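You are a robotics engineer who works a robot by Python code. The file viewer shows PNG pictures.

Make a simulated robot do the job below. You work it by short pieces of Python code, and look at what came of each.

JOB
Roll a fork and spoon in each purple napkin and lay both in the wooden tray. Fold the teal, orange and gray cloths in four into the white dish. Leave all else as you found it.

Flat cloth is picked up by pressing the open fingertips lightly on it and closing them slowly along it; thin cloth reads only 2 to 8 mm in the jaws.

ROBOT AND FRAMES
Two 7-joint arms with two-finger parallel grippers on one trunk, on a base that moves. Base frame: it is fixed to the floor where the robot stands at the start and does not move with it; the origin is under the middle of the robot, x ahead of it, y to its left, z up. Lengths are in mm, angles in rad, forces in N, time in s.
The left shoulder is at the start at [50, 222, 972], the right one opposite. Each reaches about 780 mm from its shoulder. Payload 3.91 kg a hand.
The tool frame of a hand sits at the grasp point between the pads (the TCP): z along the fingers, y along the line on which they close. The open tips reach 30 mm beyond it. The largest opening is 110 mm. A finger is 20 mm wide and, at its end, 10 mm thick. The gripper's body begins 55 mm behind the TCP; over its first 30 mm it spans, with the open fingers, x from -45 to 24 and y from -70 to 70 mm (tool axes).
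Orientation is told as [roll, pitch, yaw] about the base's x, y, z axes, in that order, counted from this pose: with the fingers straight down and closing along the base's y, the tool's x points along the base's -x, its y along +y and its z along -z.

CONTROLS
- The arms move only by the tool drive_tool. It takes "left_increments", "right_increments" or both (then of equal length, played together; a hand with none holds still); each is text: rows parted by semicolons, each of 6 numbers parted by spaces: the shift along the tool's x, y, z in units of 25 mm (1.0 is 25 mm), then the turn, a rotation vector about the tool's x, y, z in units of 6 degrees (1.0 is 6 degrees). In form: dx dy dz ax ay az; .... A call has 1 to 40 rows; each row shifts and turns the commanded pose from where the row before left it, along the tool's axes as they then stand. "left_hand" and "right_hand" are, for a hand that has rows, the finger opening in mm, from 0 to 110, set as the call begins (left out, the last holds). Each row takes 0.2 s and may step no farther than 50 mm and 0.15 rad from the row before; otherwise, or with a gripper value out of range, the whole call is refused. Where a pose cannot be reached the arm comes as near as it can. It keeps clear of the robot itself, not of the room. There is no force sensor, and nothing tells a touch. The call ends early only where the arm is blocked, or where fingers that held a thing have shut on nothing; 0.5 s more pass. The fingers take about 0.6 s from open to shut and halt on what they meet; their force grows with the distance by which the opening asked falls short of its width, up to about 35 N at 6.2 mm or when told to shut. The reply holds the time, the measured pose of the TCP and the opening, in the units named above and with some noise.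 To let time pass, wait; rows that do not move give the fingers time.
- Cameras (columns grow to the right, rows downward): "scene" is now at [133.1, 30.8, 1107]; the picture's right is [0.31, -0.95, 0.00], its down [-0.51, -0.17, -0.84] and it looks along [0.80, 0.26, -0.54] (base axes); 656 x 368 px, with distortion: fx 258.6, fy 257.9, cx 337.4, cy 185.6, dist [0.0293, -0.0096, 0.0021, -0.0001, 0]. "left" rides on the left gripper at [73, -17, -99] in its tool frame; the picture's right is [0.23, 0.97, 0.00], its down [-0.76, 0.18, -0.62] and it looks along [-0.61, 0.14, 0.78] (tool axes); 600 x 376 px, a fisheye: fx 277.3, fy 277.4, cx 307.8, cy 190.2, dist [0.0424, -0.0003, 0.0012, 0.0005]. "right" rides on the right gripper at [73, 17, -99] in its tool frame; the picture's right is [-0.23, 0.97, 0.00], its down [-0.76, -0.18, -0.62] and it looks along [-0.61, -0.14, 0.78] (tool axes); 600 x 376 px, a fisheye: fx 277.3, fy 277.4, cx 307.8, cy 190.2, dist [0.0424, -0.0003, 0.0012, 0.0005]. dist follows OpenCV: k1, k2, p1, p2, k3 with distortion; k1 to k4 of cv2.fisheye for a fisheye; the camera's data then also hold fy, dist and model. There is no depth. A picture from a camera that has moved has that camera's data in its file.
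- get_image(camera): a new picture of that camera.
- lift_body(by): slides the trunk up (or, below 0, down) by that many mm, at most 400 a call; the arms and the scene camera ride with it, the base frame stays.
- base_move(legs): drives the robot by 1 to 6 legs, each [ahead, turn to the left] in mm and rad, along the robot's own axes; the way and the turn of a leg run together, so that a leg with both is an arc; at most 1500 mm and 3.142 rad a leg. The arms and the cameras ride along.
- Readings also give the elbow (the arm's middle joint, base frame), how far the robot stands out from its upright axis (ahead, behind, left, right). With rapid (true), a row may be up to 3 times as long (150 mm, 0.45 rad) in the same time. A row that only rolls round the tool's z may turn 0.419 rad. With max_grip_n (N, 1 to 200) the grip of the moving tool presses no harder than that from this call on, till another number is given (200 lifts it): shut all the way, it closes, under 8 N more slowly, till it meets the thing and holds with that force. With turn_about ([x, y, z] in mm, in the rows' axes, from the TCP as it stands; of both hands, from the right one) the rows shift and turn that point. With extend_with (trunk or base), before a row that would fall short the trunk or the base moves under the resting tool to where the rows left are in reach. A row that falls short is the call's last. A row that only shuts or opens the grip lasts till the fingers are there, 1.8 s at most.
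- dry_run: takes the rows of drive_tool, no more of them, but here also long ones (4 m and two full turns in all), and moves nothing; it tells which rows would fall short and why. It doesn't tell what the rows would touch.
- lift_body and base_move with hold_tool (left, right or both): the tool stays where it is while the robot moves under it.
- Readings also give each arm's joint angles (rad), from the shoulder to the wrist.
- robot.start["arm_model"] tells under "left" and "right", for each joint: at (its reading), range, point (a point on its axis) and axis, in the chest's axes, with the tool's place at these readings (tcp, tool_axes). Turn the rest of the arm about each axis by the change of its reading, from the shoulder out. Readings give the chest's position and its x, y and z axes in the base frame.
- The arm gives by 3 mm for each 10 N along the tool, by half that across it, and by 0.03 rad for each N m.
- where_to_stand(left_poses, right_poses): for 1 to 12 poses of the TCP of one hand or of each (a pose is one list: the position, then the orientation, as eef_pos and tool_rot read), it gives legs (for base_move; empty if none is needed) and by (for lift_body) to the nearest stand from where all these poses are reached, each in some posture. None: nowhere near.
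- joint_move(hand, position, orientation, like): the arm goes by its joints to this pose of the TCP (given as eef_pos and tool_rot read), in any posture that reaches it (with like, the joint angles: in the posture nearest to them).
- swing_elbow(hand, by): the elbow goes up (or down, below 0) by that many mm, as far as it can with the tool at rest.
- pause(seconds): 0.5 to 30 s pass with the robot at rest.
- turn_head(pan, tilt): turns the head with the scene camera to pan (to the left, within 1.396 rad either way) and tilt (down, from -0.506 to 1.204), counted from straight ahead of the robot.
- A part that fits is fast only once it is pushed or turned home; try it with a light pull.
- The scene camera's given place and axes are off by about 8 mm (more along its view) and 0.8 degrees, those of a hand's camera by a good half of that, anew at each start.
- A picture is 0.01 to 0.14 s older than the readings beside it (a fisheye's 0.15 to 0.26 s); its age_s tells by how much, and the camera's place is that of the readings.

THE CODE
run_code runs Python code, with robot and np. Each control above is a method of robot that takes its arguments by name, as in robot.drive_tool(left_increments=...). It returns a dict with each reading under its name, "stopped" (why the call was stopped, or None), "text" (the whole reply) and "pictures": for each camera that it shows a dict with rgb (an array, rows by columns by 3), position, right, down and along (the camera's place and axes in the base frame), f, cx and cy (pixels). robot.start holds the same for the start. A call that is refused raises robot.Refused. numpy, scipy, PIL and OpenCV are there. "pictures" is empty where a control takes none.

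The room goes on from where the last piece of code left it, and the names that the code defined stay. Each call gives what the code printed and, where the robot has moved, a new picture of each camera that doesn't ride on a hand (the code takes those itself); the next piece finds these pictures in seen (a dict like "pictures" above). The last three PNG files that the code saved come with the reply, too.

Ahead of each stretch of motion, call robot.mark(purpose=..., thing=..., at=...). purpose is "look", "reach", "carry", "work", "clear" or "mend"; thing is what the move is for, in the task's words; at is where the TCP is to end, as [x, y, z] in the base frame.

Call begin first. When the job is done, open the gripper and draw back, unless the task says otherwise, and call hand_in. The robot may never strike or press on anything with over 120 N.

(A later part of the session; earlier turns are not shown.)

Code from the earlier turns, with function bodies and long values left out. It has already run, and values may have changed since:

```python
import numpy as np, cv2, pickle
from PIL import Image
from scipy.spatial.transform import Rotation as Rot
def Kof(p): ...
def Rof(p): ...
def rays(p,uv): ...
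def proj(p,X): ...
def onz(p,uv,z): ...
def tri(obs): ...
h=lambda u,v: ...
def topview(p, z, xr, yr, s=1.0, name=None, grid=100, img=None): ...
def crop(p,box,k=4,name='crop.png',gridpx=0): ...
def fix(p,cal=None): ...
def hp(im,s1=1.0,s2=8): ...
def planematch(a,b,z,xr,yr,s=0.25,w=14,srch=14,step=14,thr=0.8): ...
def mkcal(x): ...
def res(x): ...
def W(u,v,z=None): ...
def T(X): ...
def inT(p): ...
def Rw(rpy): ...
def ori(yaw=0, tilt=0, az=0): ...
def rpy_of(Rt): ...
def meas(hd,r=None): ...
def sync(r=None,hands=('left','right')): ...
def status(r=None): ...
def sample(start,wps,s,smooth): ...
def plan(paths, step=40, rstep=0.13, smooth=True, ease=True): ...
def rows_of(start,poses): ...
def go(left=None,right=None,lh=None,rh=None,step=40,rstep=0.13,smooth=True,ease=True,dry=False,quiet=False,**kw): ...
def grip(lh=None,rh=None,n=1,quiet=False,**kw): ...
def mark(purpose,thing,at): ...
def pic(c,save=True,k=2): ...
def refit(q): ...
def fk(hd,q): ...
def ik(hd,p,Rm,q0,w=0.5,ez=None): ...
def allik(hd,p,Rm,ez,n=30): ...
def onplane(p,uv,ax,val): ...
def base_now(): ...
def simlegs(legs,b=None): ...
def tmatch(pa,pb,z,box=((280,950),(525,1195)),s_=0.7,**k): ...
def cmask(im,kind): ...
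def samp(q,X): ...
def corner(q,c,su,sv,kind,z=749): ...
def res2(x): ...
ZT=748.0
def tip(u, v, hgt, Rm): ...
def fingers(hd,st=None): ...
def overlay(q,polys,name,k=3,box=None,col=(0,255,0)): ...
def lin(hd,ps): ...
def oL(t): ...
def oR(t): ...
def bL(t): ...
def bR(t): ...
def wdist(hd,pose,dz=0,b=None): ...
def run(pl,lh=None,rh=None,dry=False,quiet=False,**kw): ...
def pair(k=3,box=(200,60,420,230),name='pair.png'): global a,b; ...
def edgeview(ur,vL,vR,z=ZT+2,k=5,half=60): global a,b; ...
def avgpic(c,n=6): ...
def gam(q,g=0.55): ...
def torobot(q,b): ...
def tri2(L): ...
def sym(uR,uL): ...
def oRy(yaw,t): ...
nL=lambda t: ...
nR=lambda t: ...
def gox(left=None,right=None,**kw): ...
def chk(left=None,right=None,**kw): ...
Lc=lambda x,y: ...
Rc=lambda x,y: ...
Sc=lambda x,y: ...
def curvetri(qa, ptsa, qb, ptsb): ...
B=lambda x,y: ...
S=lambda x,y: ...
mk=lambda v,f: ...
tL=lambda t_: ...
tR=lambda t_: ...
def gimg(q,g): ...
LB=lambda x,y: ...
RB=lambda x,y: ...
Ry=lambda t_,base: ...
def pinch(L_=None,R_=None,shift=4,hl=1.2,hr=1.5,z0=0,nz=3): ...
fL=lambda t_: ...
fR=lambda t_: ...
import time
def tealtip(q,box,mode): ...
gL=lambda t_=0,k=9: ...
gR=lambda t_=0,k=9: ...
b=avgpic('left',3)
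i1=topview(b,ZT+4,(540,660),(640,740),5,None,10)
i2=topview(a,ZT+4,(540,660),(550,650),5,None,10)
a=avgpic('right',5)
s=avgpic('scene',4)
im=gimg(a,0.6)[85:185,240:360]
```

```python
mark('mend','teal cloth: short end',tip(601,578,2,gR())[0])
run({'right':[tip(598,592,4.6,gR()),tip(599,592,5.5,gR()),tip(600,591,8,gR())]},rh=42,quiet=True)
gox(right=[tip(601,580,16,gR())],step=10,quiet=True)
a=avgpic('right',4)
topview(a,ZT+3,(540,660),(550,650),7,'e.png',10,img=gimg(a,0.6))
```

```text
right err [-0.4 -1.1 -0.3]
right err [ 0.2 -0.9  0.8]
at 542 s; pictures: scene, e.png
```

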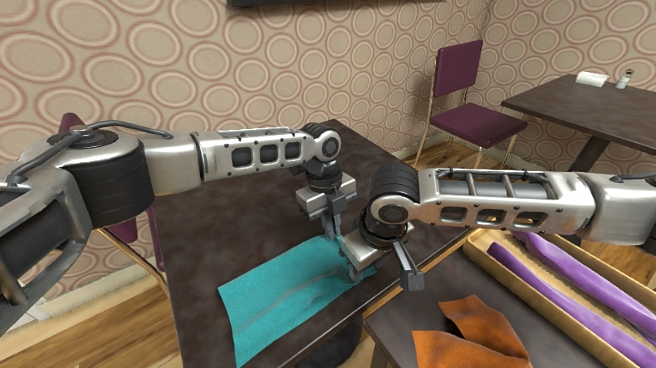

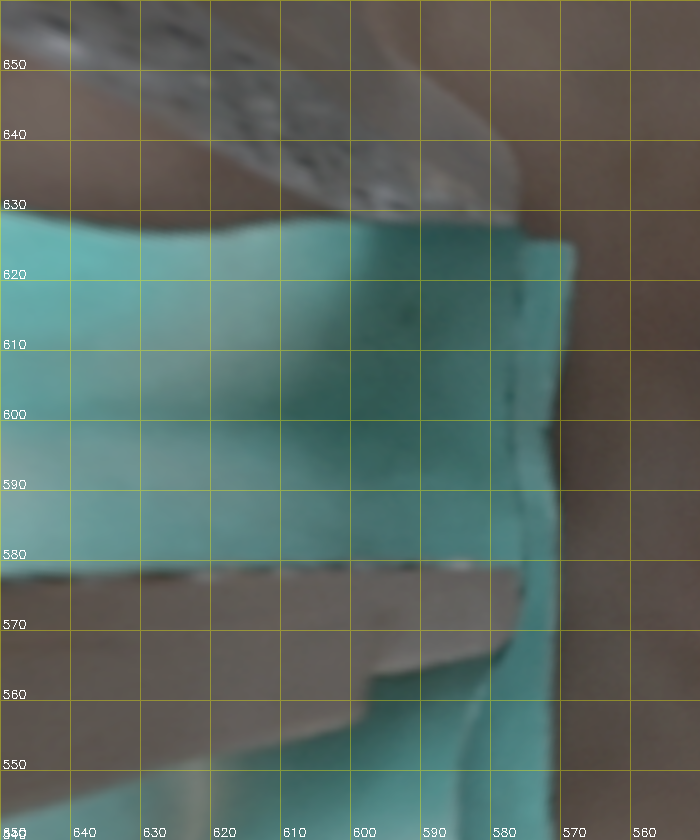

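```python
pinch(R_=(599,578.5,gR(),(-1,0)),hr=2.0,shift=2,nz=4)
a=avgpic('right',4)
im=gimg(a,0.6)[85:185,240:360]
Image.fromarray(cv2.resize(im,None,fx=8,fy=8,interpolation=cv2.INTER_CUBIC)).save('c.png')
```

```text
right err [-0.4 -0.5  2.6]
left T [602.8 695.  782.9] err [-0.7 -0.7  1.7] [-0.2 -0.2 -0. ] open 5.3 q [ 1.43  0.17 -1.74  1.08  1.7  -1.34 -1.65] elb [ 323.  695. 1038.]
right T [597.7 573.9 782.1] err [0.7 0.1 2.5] [ 0.2  0.1 -0.3] open 4.3 q [ 1.26  0.47 -1.6   1.86  1.14 -1.37  0.82] elb [ 790.  330. 1000.]
t 546.6 base T [334.  267.9] 55.1 chest z 1083.2 stopped None
at 547 s; pictures: scene, c.png
```

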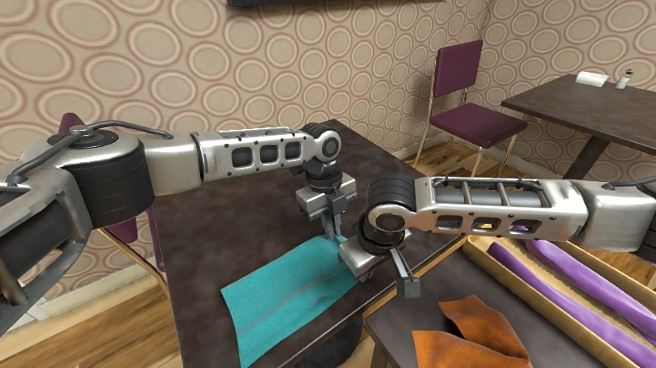

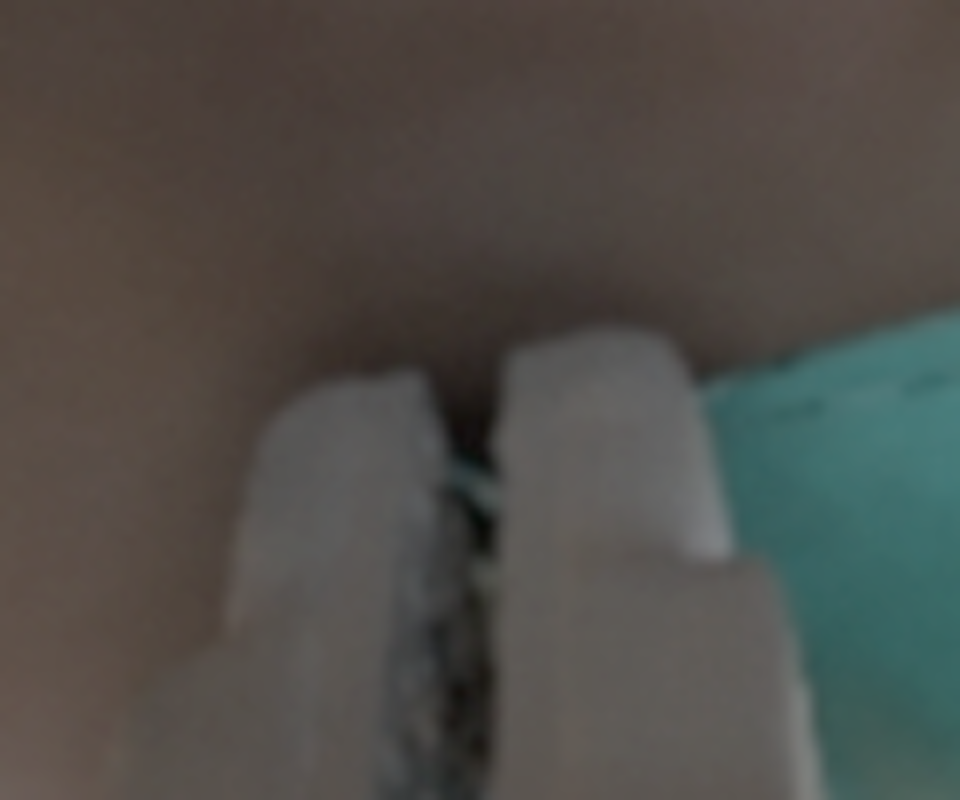

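```python
mark('carry','teal cloth: second fold into the white dish',tip(875,96,20,gL())[0])
gox(left=[tip(601,691,25,gL()),tip(580,690,110,gL())],right=[tip(597,578.5,25,gR()),tip(580,578,110,gR())],step=[12,28],lh=0,rh=0,max_grip_n=18)
s=avgpic('scene',3)
crop(s,(210,170,420,368),5,'c.png')
pair(2,(100,0,500,300))
```

```text
left T [579.4 694.  888.1] err [-0.6 -0.7  0.5] [-0.1  0.  -0.1] open 4.5 q [ 1.6   0.3  -1.66  1.29  1.78 -1.5  -1.55] elb [ 291.  714. 1093.]
right T [579.6 572.2 888. ] err [-0.4 -1.1  0.4] [ 0.3 -0.  -0.3] open 3.5 q [ 1.44  0.44 -1.46  1.95  1.35 -1.56  0.89] elb [ 791.  347. 1051.]
t 548.4 base T [334.  267.9] 55.1 chest z 1085.3 stopped None
at 548 s; pictures: scene, c.png, pair.png
```

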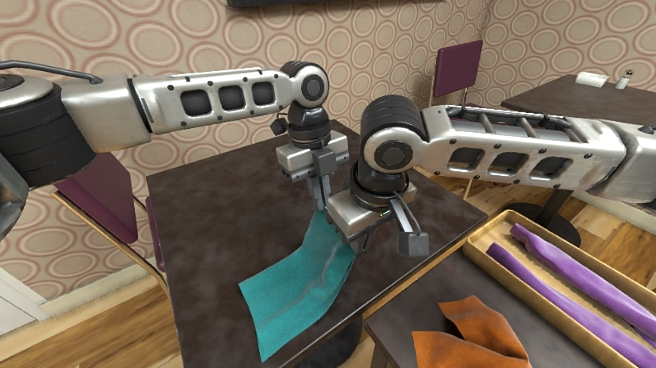

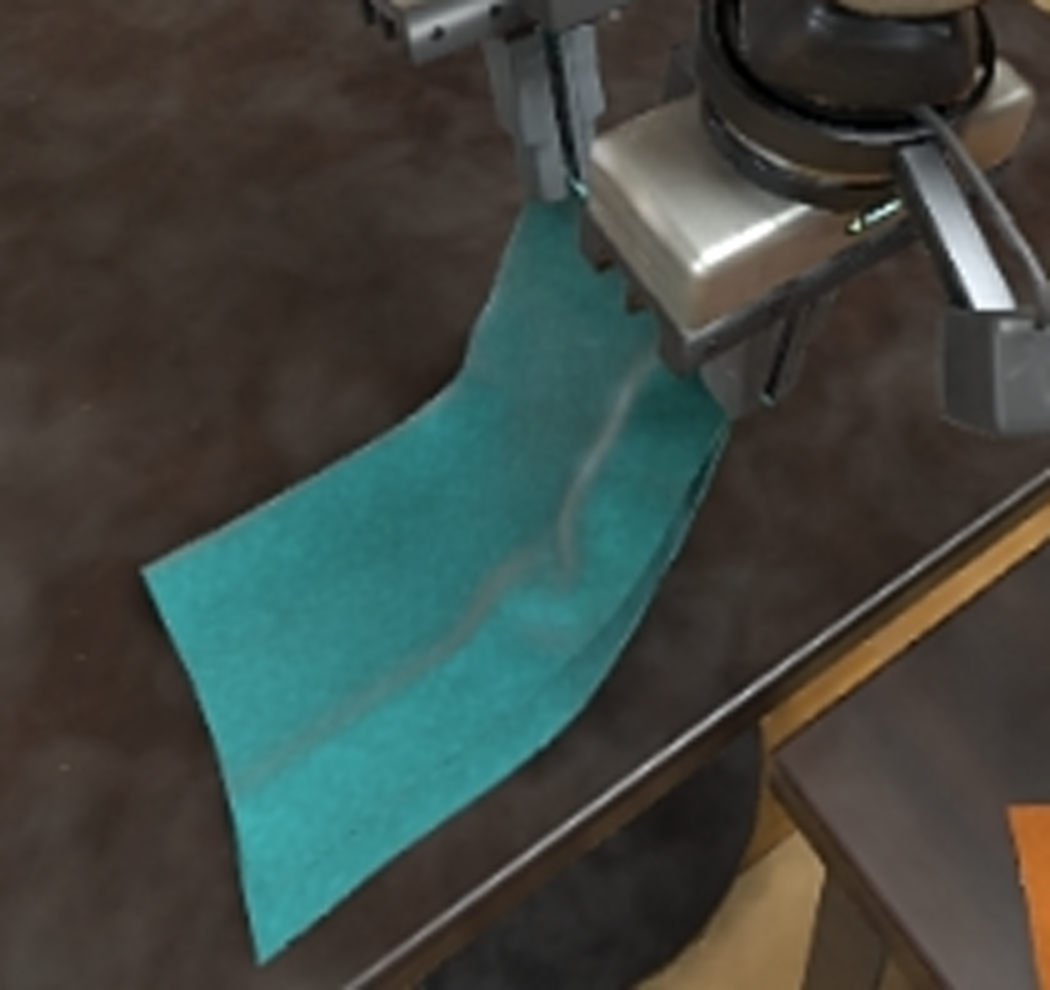

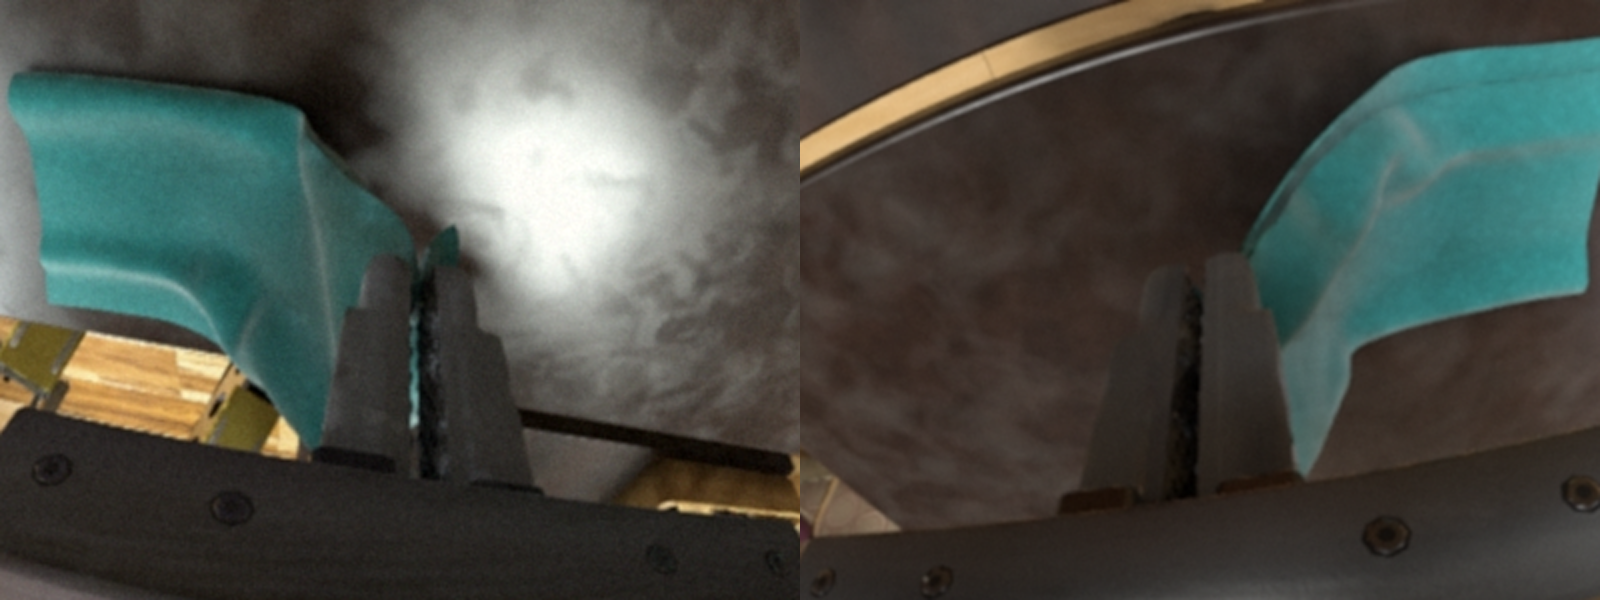

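```python
def Rz(d): return Rot.from_euler('z',np.radians(d)).as_matrix()
def pp(cu,cv,h,psi=0,t_=0,hs=56,dh=0,k=9):
    Z=Rz(psi); e=Z@np.array([0,hs,0.])
    return tip(cu+e[0],cv+e[1],h-dh/2,Z@gL(t_,k)), tip(cu-e[0],cv-e[1],h+dh/2,Z@gR(t_,k))
def gop(P,**kw):
    Q=[pp(*p) if isinstance(p,tuple) else pp(**p) for p in P]
    return gox(left=[q[0] for q in Q],right=[q[1] for q in Q],**kw)
gop([(555,634,215,4,4),(555,628,290,20,10),(570,615,325,38,14),(580,608,330,55,16)],step=32,rstep=0.1)
s=avgpic('scene',2)
crop(s,(200,60,460,340),3.5,'c.png')
r=robot.base_move(legs=[[0,np.radians(-15)-base_now()[2]]]); sync(r); status()
s=avgpic('scene',3)
topview(s,786,(520,1000),(-150,520),2,'top.png',50)
pair(2,(100,0,500,300))
```

```text
left T [ 525.8  635.  1106.8] err [ 0.2 -1.1  0.3] [ 0.3  0.  -0.1] open 4.5 q [ 2.12  0.52 -1.53  1.8   1.88 -1.54 -0.26] elb [ 204.  700. 1224.]
right T [ 625.4  564.9 1106.4] err [ 0.3 -1.6 -0.1] [0.2 0.1 0. ] open 3.5 q [ 1.91  0.55 -1.28  1.83  1.75 -1.71 -0.24] elb [ 799.  306. 1178.]
t 551.7 base T [334.  267.9] 55.1 chest z 1083.8 stopped None
left T [ 743.6  210.1 1106.5] err [0. 0. 0.] [0. 0. 0.] open 4.3 q [ 2.12  0.52 -1.52  1.8   1.88 -1.54 -0.26] elb [ 697.  534. 1224.]
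right T [ 710.5   92.9 1105.8] err [0. 0. 0.] [0. 0. 0.] open 3.4 q [ 1.91  0.54 -1.28  1.83  1.75 -1.71 -0.24] elb [ 524. -157. 1178.]
t 555.6 base T [332.3 269.7] -15.4 chest z 1083.8 stopped None
at 556 s; pictures: scene, c.png, top.png, pair.png
```

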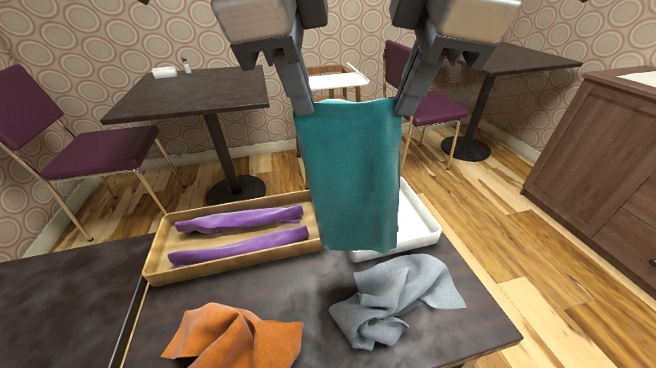

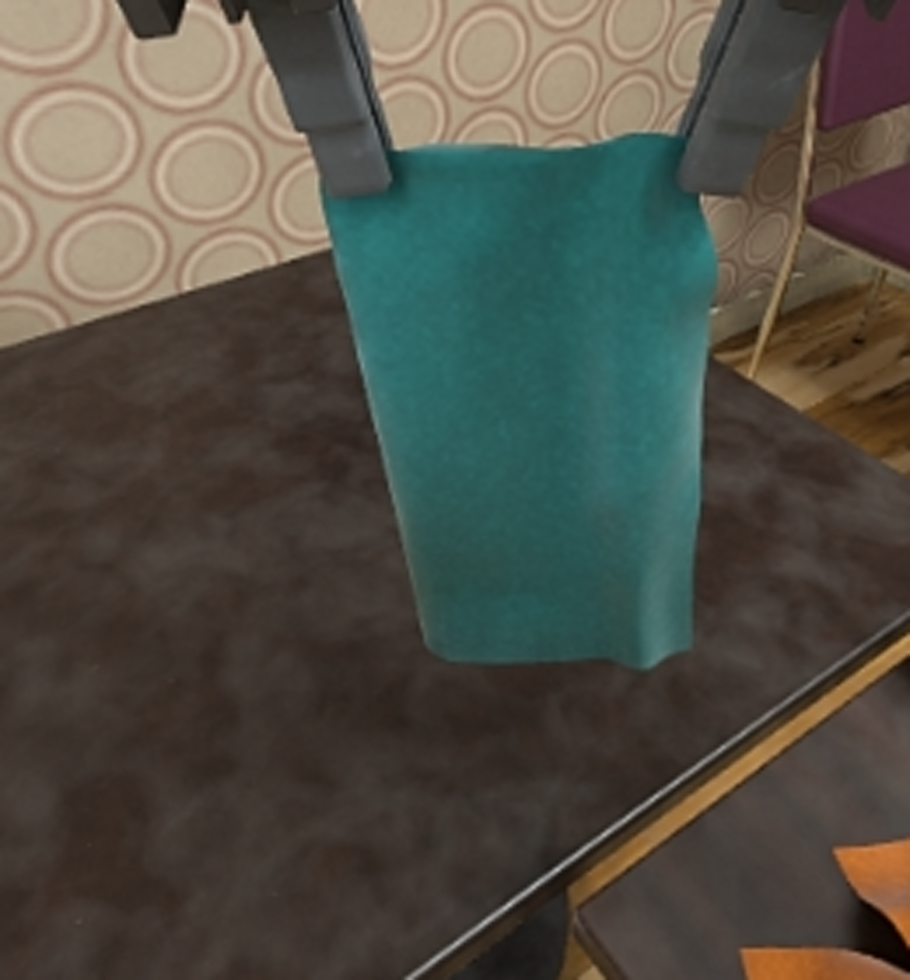

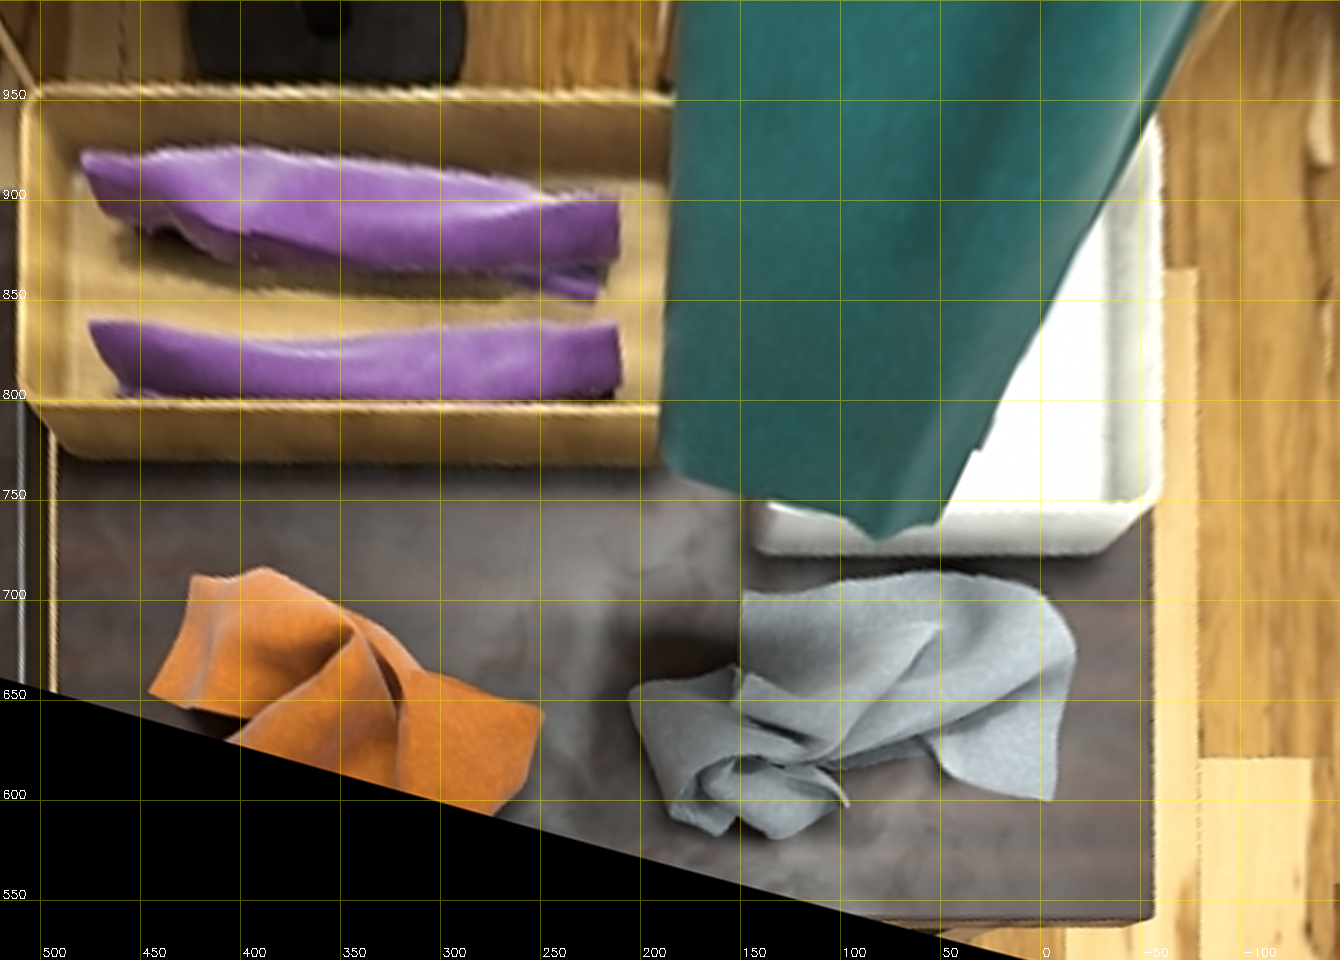

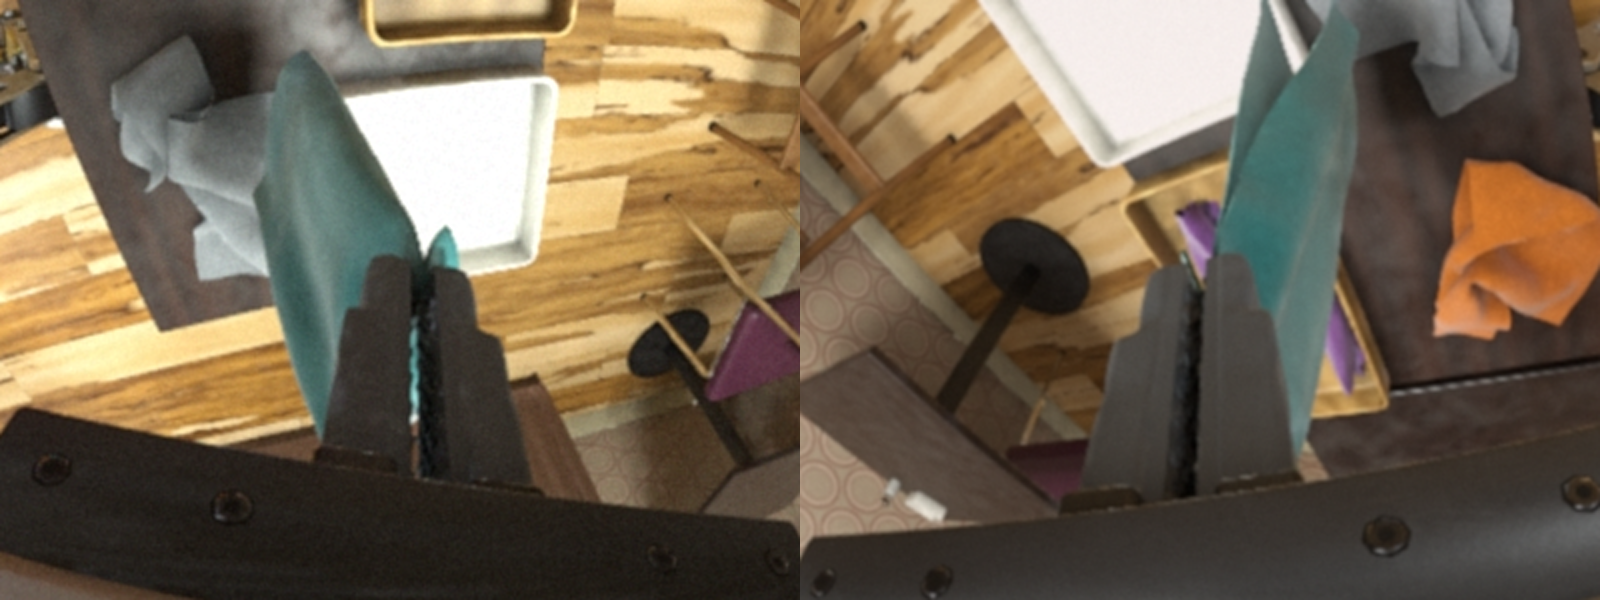

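```python
gop([(830,85,322,-7,18),(905,40,300,0,20)],step=[30,22],rstep=0.1)
time.sleep(1.5)
s=avgpic('scene',3); a=avgpic('right',2); b=avgpic('left',2)
crop(s,(290,60,470,280),5,'c.png',20)
Image.fromarray(np.hstack([b['rgb'],a['rgb']])).resize((1800,564),Image.BICUBIC).save('pair.png')
Image.fromarray(np.hstack([topview(q,786,(720,980),(-90,170),2.2,None,20) for q in(b,s,a)])).save('e.png')
```

```text
left T [ 895.   100.4 1075.6] err [ 0.1 -0.3 -0.2] [ 0.  -0.1 -0.1] open 4.3 q [ 1.96  0.03 -1.65  0.92  1.66 -1.46 -0.43] elb [ 705.  384. 1195.]
right T [ 895.   -21.  1075.1] err [ 0.1 -0.3 -0.7] [ 0.3 -0.  -0. ] open 3.4 q [ 1.78  0.35 -1.32  0.92  1.58 -1.56 -1.28] elb [ 568. -114. 1148.]
t 558.5 base T [332.2 269.7] -15.4 chest z 1084.3 stopped None
at 560 s; pictures: scene, c.png, pair.png, e.png
```

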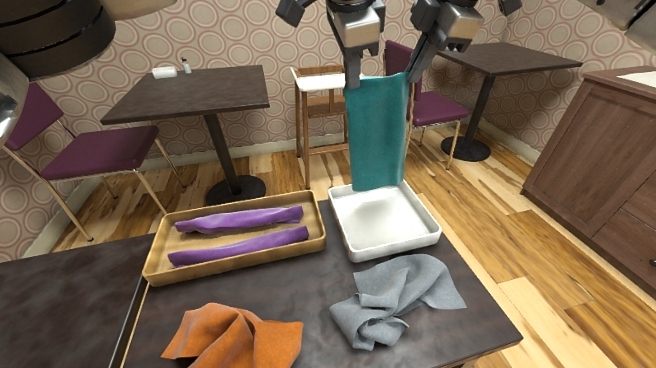

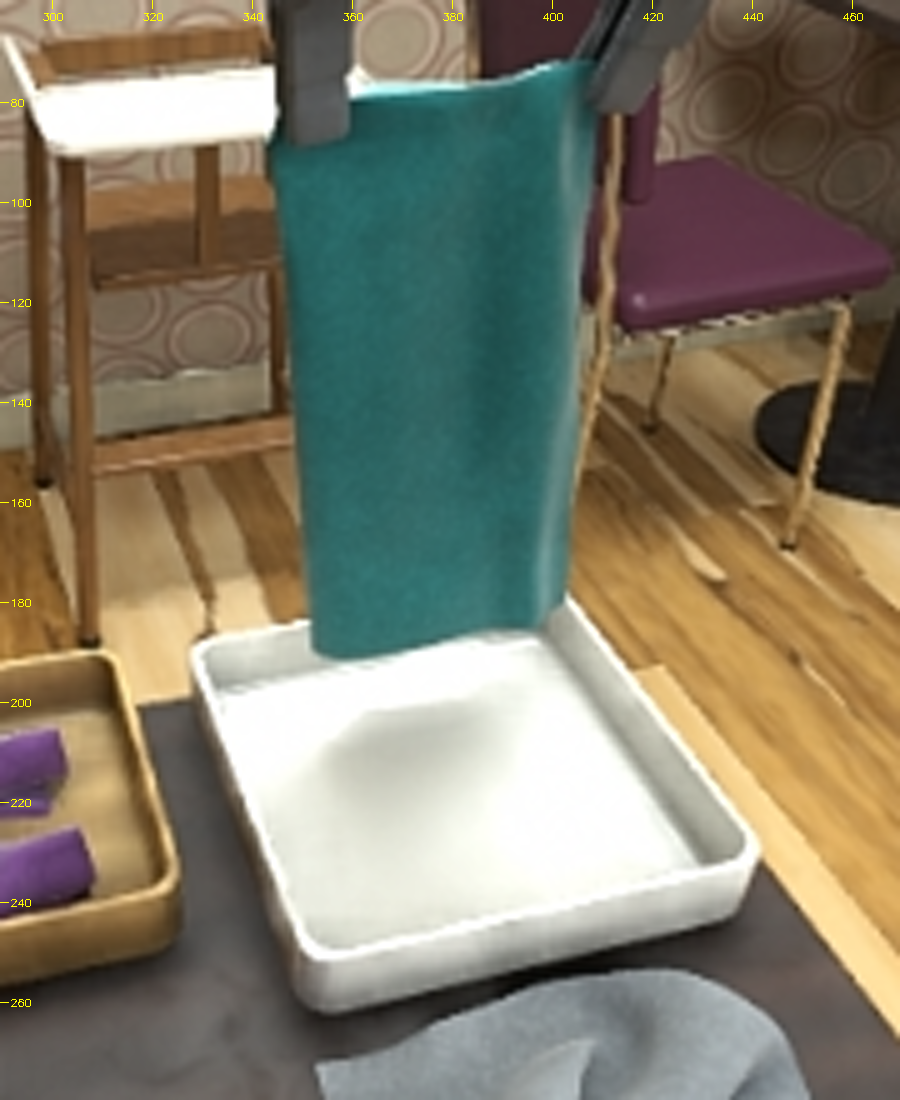

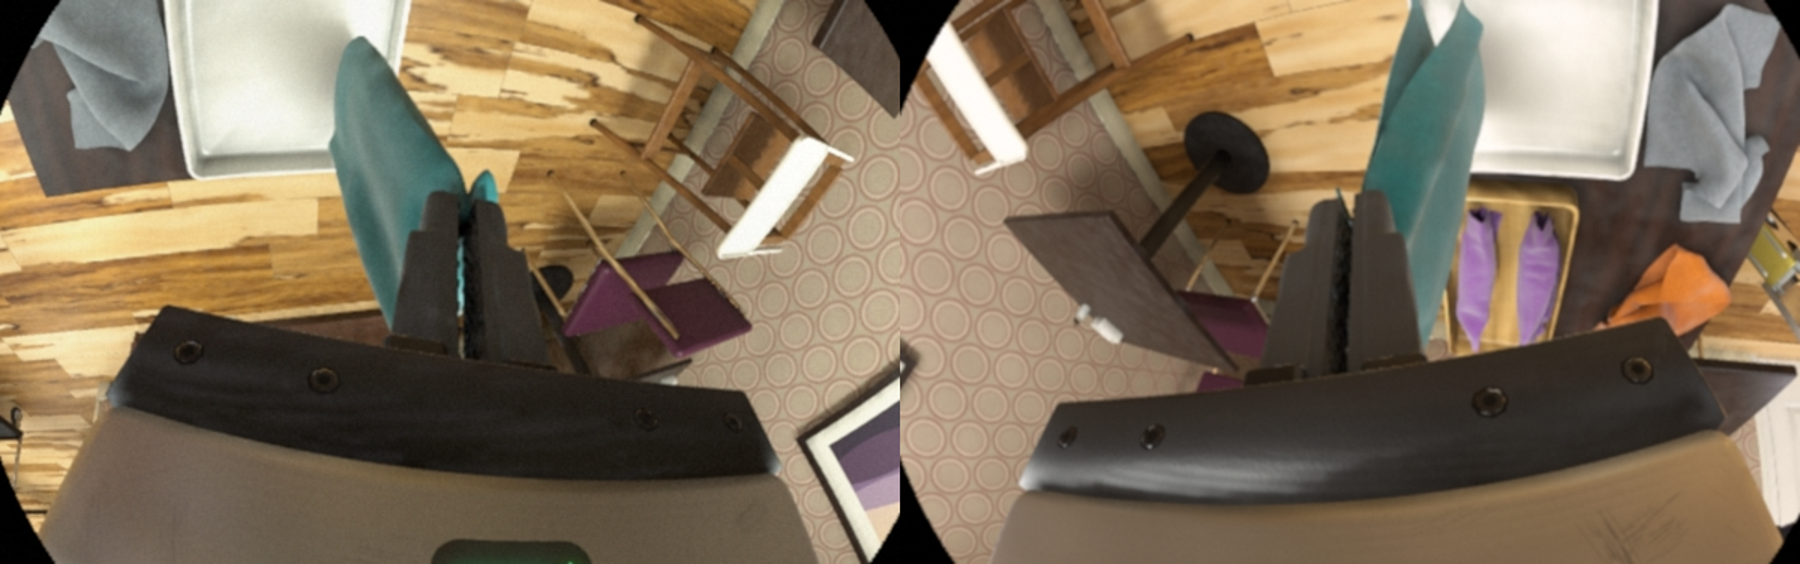

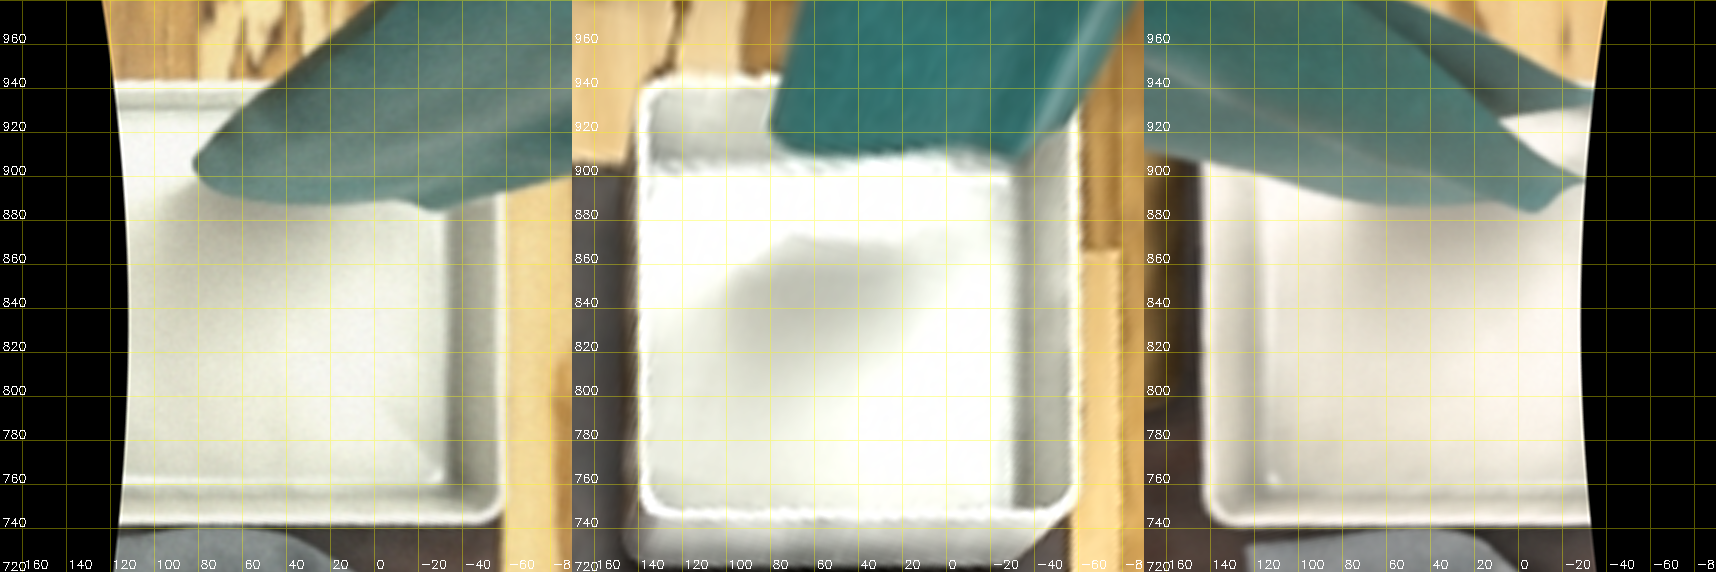

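```python
mark('work','teal cloth: second fold into the white dish',tip(870,104,20,gL())[0])
gop([(908,47,262,0,20),(905,48,243,0,20),(888,48,226,0,19),(830,48,165,0,16),(768,48,102,0,12)],step=[18,12,16,24,24],rstep=0.1)
s=avgpic('scene',3); a=avgpic('right',2); b=avgpic('left',2)
crop(s,(300,130,470,280),6,'c.png',20)
Image.fromarray(np.hstack([b['rgb'],a['rgb']])).resize((1800,564),Image.BICUBIC).save('pair.png')
Image.fromarray(np.hstack([topview(q,756,(720,980),(-90,170),2.6,None,20) for q in(b,a)])).save('e.png')
```

```text
left T [762.  108.7 878.9] err [ 0.1 -0.  -0.1] [-0.  -0.2  0.1] open 4.3 q [ 1.73  0.17 -1.83  1.61  1.48 -1.21  0.16] elb [ 732.  420. 1126.]
right T [760.9 -13.2 878.8] err [-0.9 -0.5 -0.2] [-0.1  0.1 -0.1] open 3.4 q [ 1.43  0.78 -1.45  1.74  1.47 -1.35 -0.91] elb [ 485. -206. 1053.]
t 563.3 base T [332.2 269.7] -15.4 chest z 1083.6 stopped None
at 563 s; pictures: scene, c.png, pair.png, e.png
```

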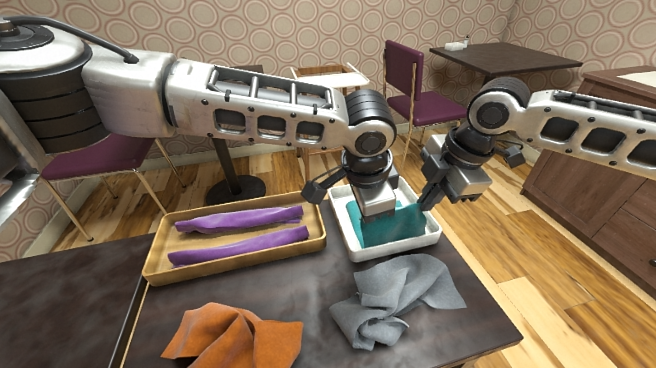

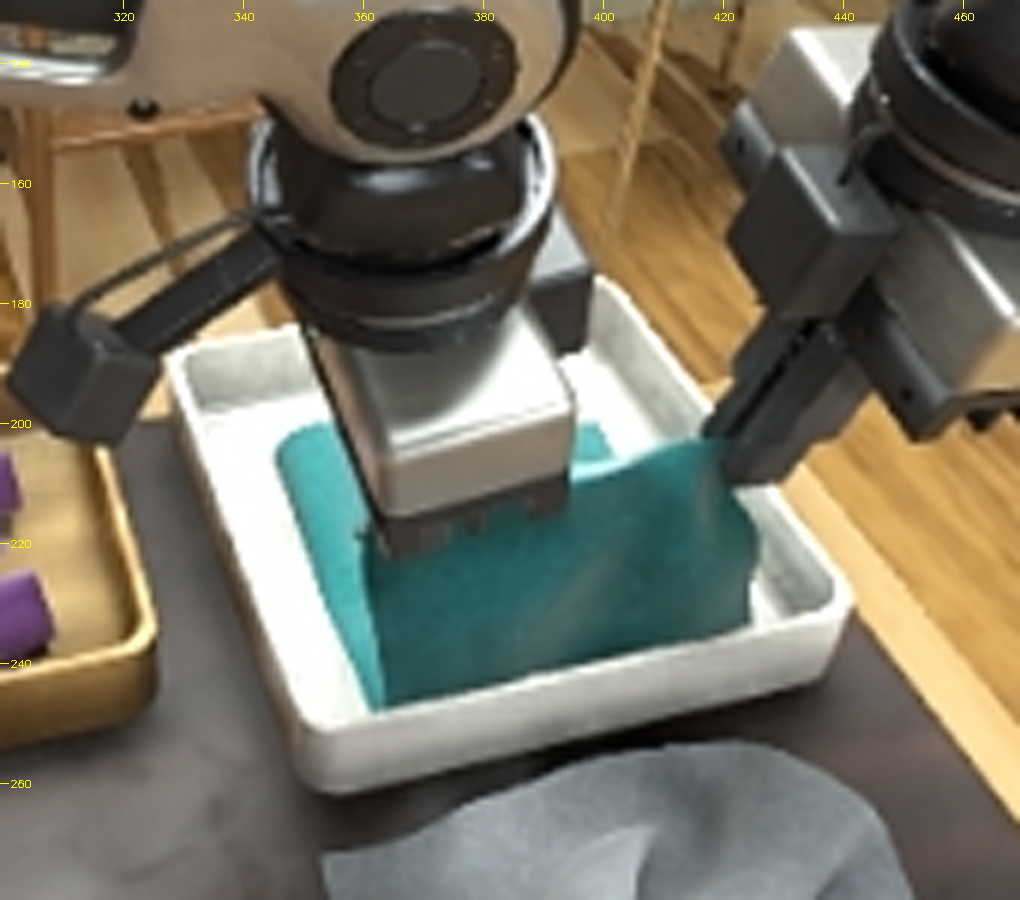

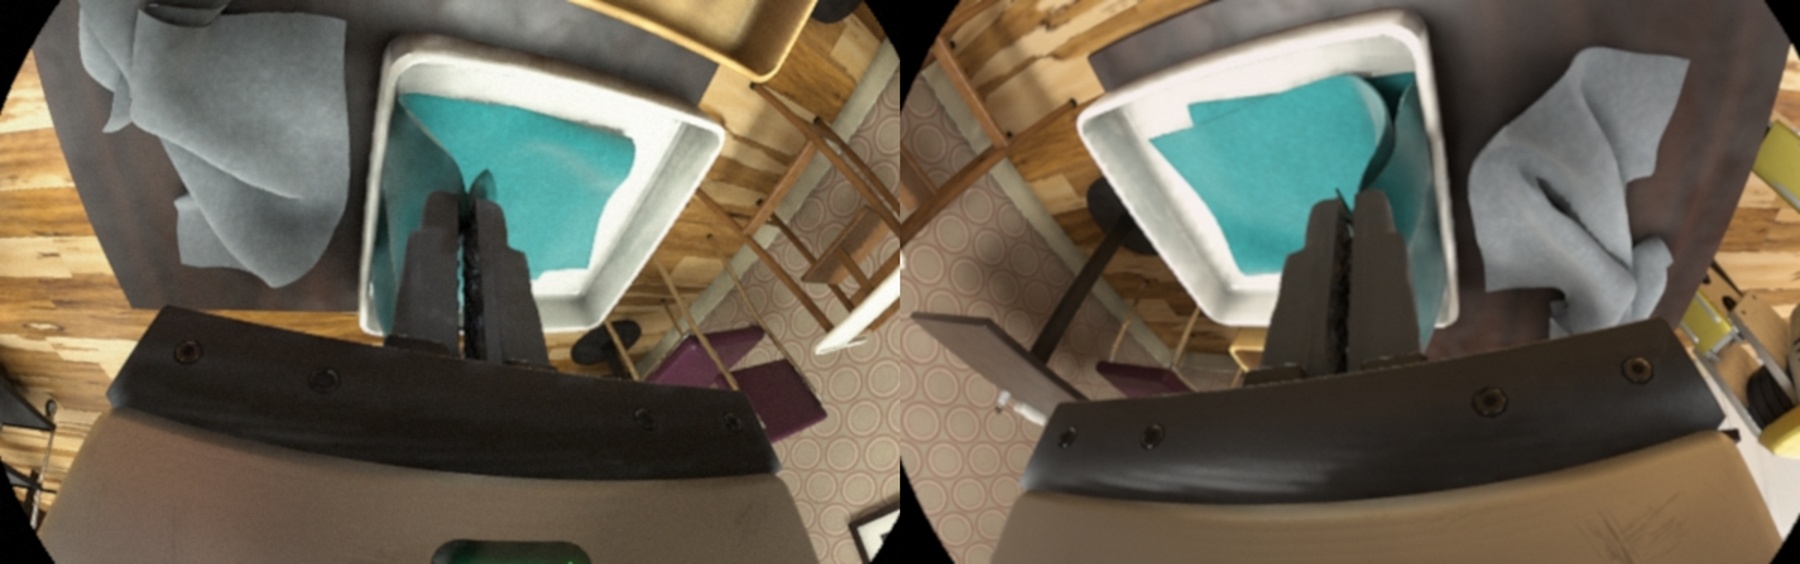

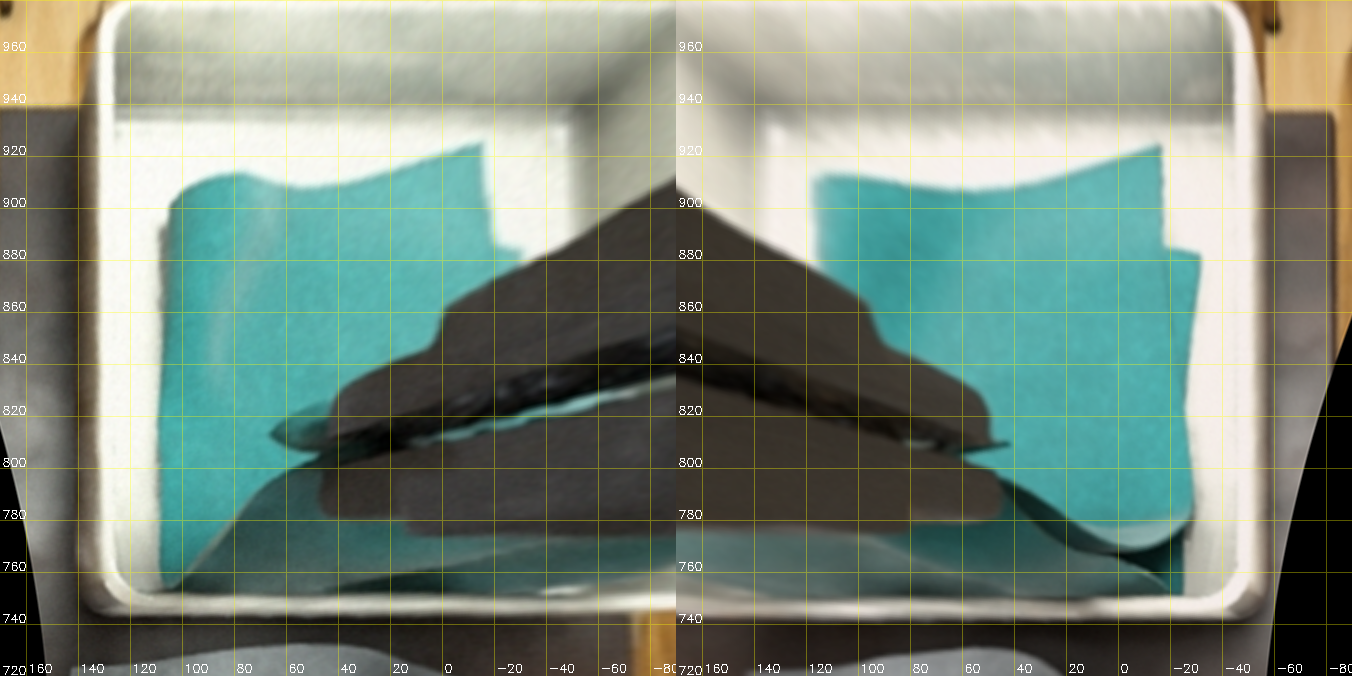

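```python
mark('mend','teal cloth: square the layers at the far wall',tip(940,104,255,gL())[0])
gop([(800,47,170,0,15),(865,46,245,0,20),(895,46,262,0,22),(938,46,257,0,25)],step=[28,26,16,14],rstep=0.1)
time.sleep(1.0)
s=avgpic('scene',3); a=avgpic('right',2); b=avgpic('left',2)
crop(s,(310,130,450,260),7,'c.png',20)
Image.fromarray(np.hstack([topview(q,760,(780,980),(-90,170),2.6,None,20) for q in(b,a)])).save('e.png')
```

```text
left T [ 925.5  106.9 1032. ] err [0.  0.2 0.1] [-0.2  0.1 -0.1] open 4.3 q [ 1.9   0.06 -1.74  0.97  1.58 -1.32 -0.42] elb [ 715.  393. 1175.]
right T [ 925.6  -14.6 1031.5] err [ 0.1  0.1 -0.4] [-0.2  0.   0.1] open 3.4 q [ 1.69  0.32 -1.33  0.9   1.51 -1.4  -1.3 ] elb [ 577. -108. 1122.]
t 566.5 base T [332.2 269.7] -15.4 chest z 1083.5 stopped None
at 567 s; pictures: scene, c.png, e.png
```

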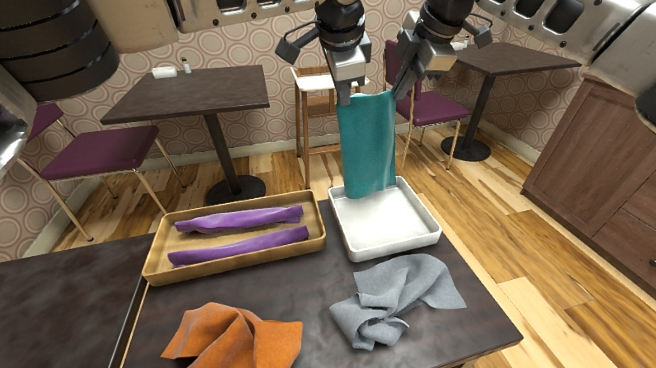

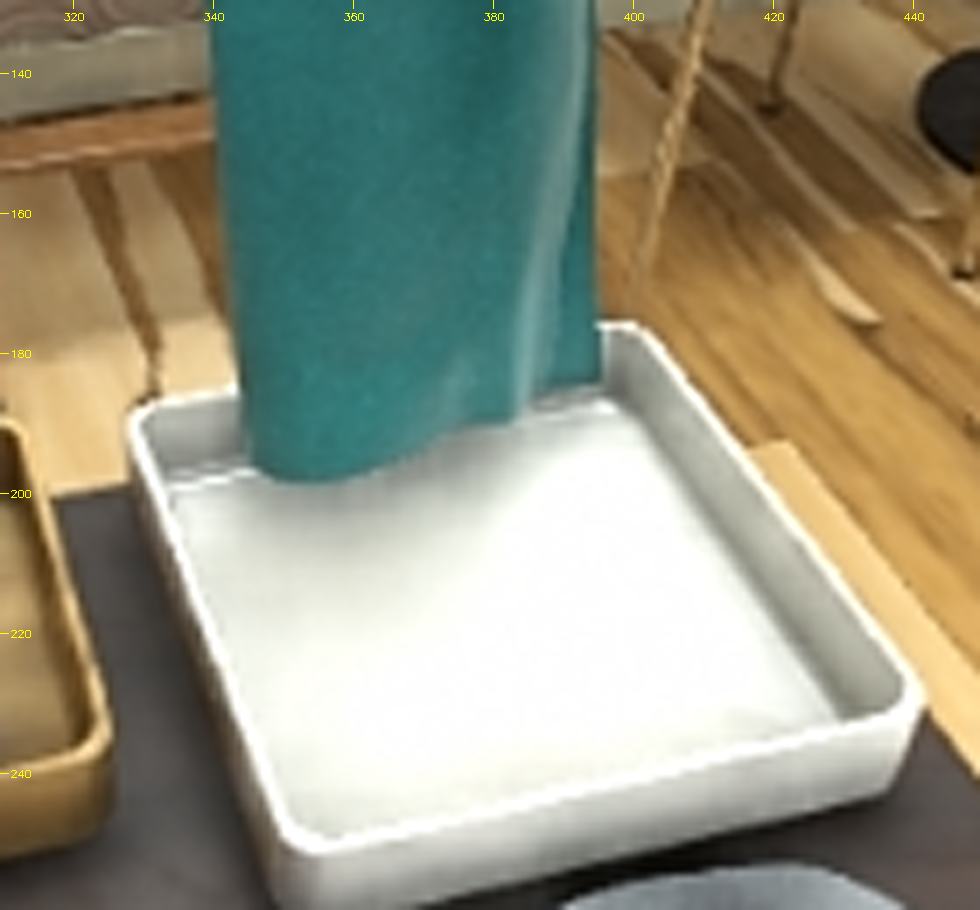

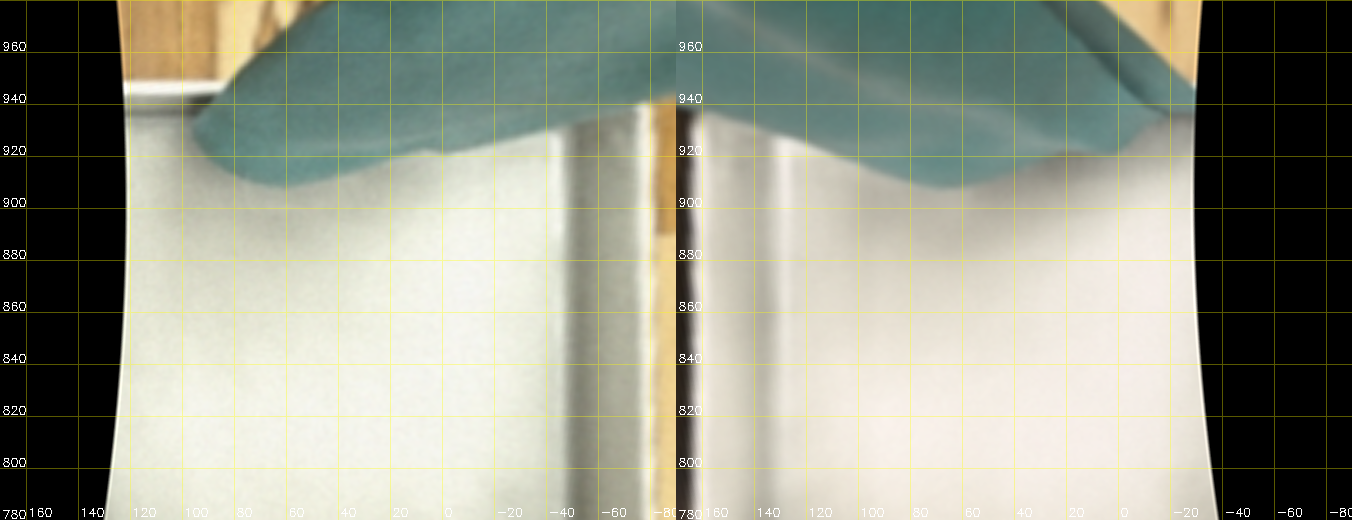

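```python
mark('work','teal cloth: second fold into the white dish',tip(875,104,20,gL())[0])
gop([(932,47,245,0,25),(910,47,229,0,23),(845,48,170,0,18),(775,48,106,0,12)],step=[10,16,24,24],rstep=0.1)
s=avgpic('scene',3); a=avgpic('right',2); b=avgpic('left',2)
Image.fromarray(np.hstack([b['rgb'],a['rgb']])).resize((1800,564),Image.BICUBIC).save('pair.png')
Image.fromarray(np.hstack([topview(q,756,(720,980),(-90,170),2.6,None,20) for q in(b,a)])).save('e.png')
```

```text
left T [768.7 108.9 882.6] err [-0.2  0.2 -0.4] [ 0.2 -0.1  0.2] open 4.3 q [ 1.75  0.16 -1.84  1.58  1.51 -1.2   0.13] elb [ 731.  420. 1130.]
right T [767.8 -12.9 883. ] err [-1.  -0.2  0. ] [ 0.1 -0.1  0. ] open 3.4 q [ 1.45  0.77 -1.47  1.7   1.49 -1.34 -0.92] elb [ 489. -204. 1059.]
t 569.8 base T [332.2 269.7] -15.4 chest z 1083.8 stopped None
at 570 s; pictures: scene, pair.png, e.png
```

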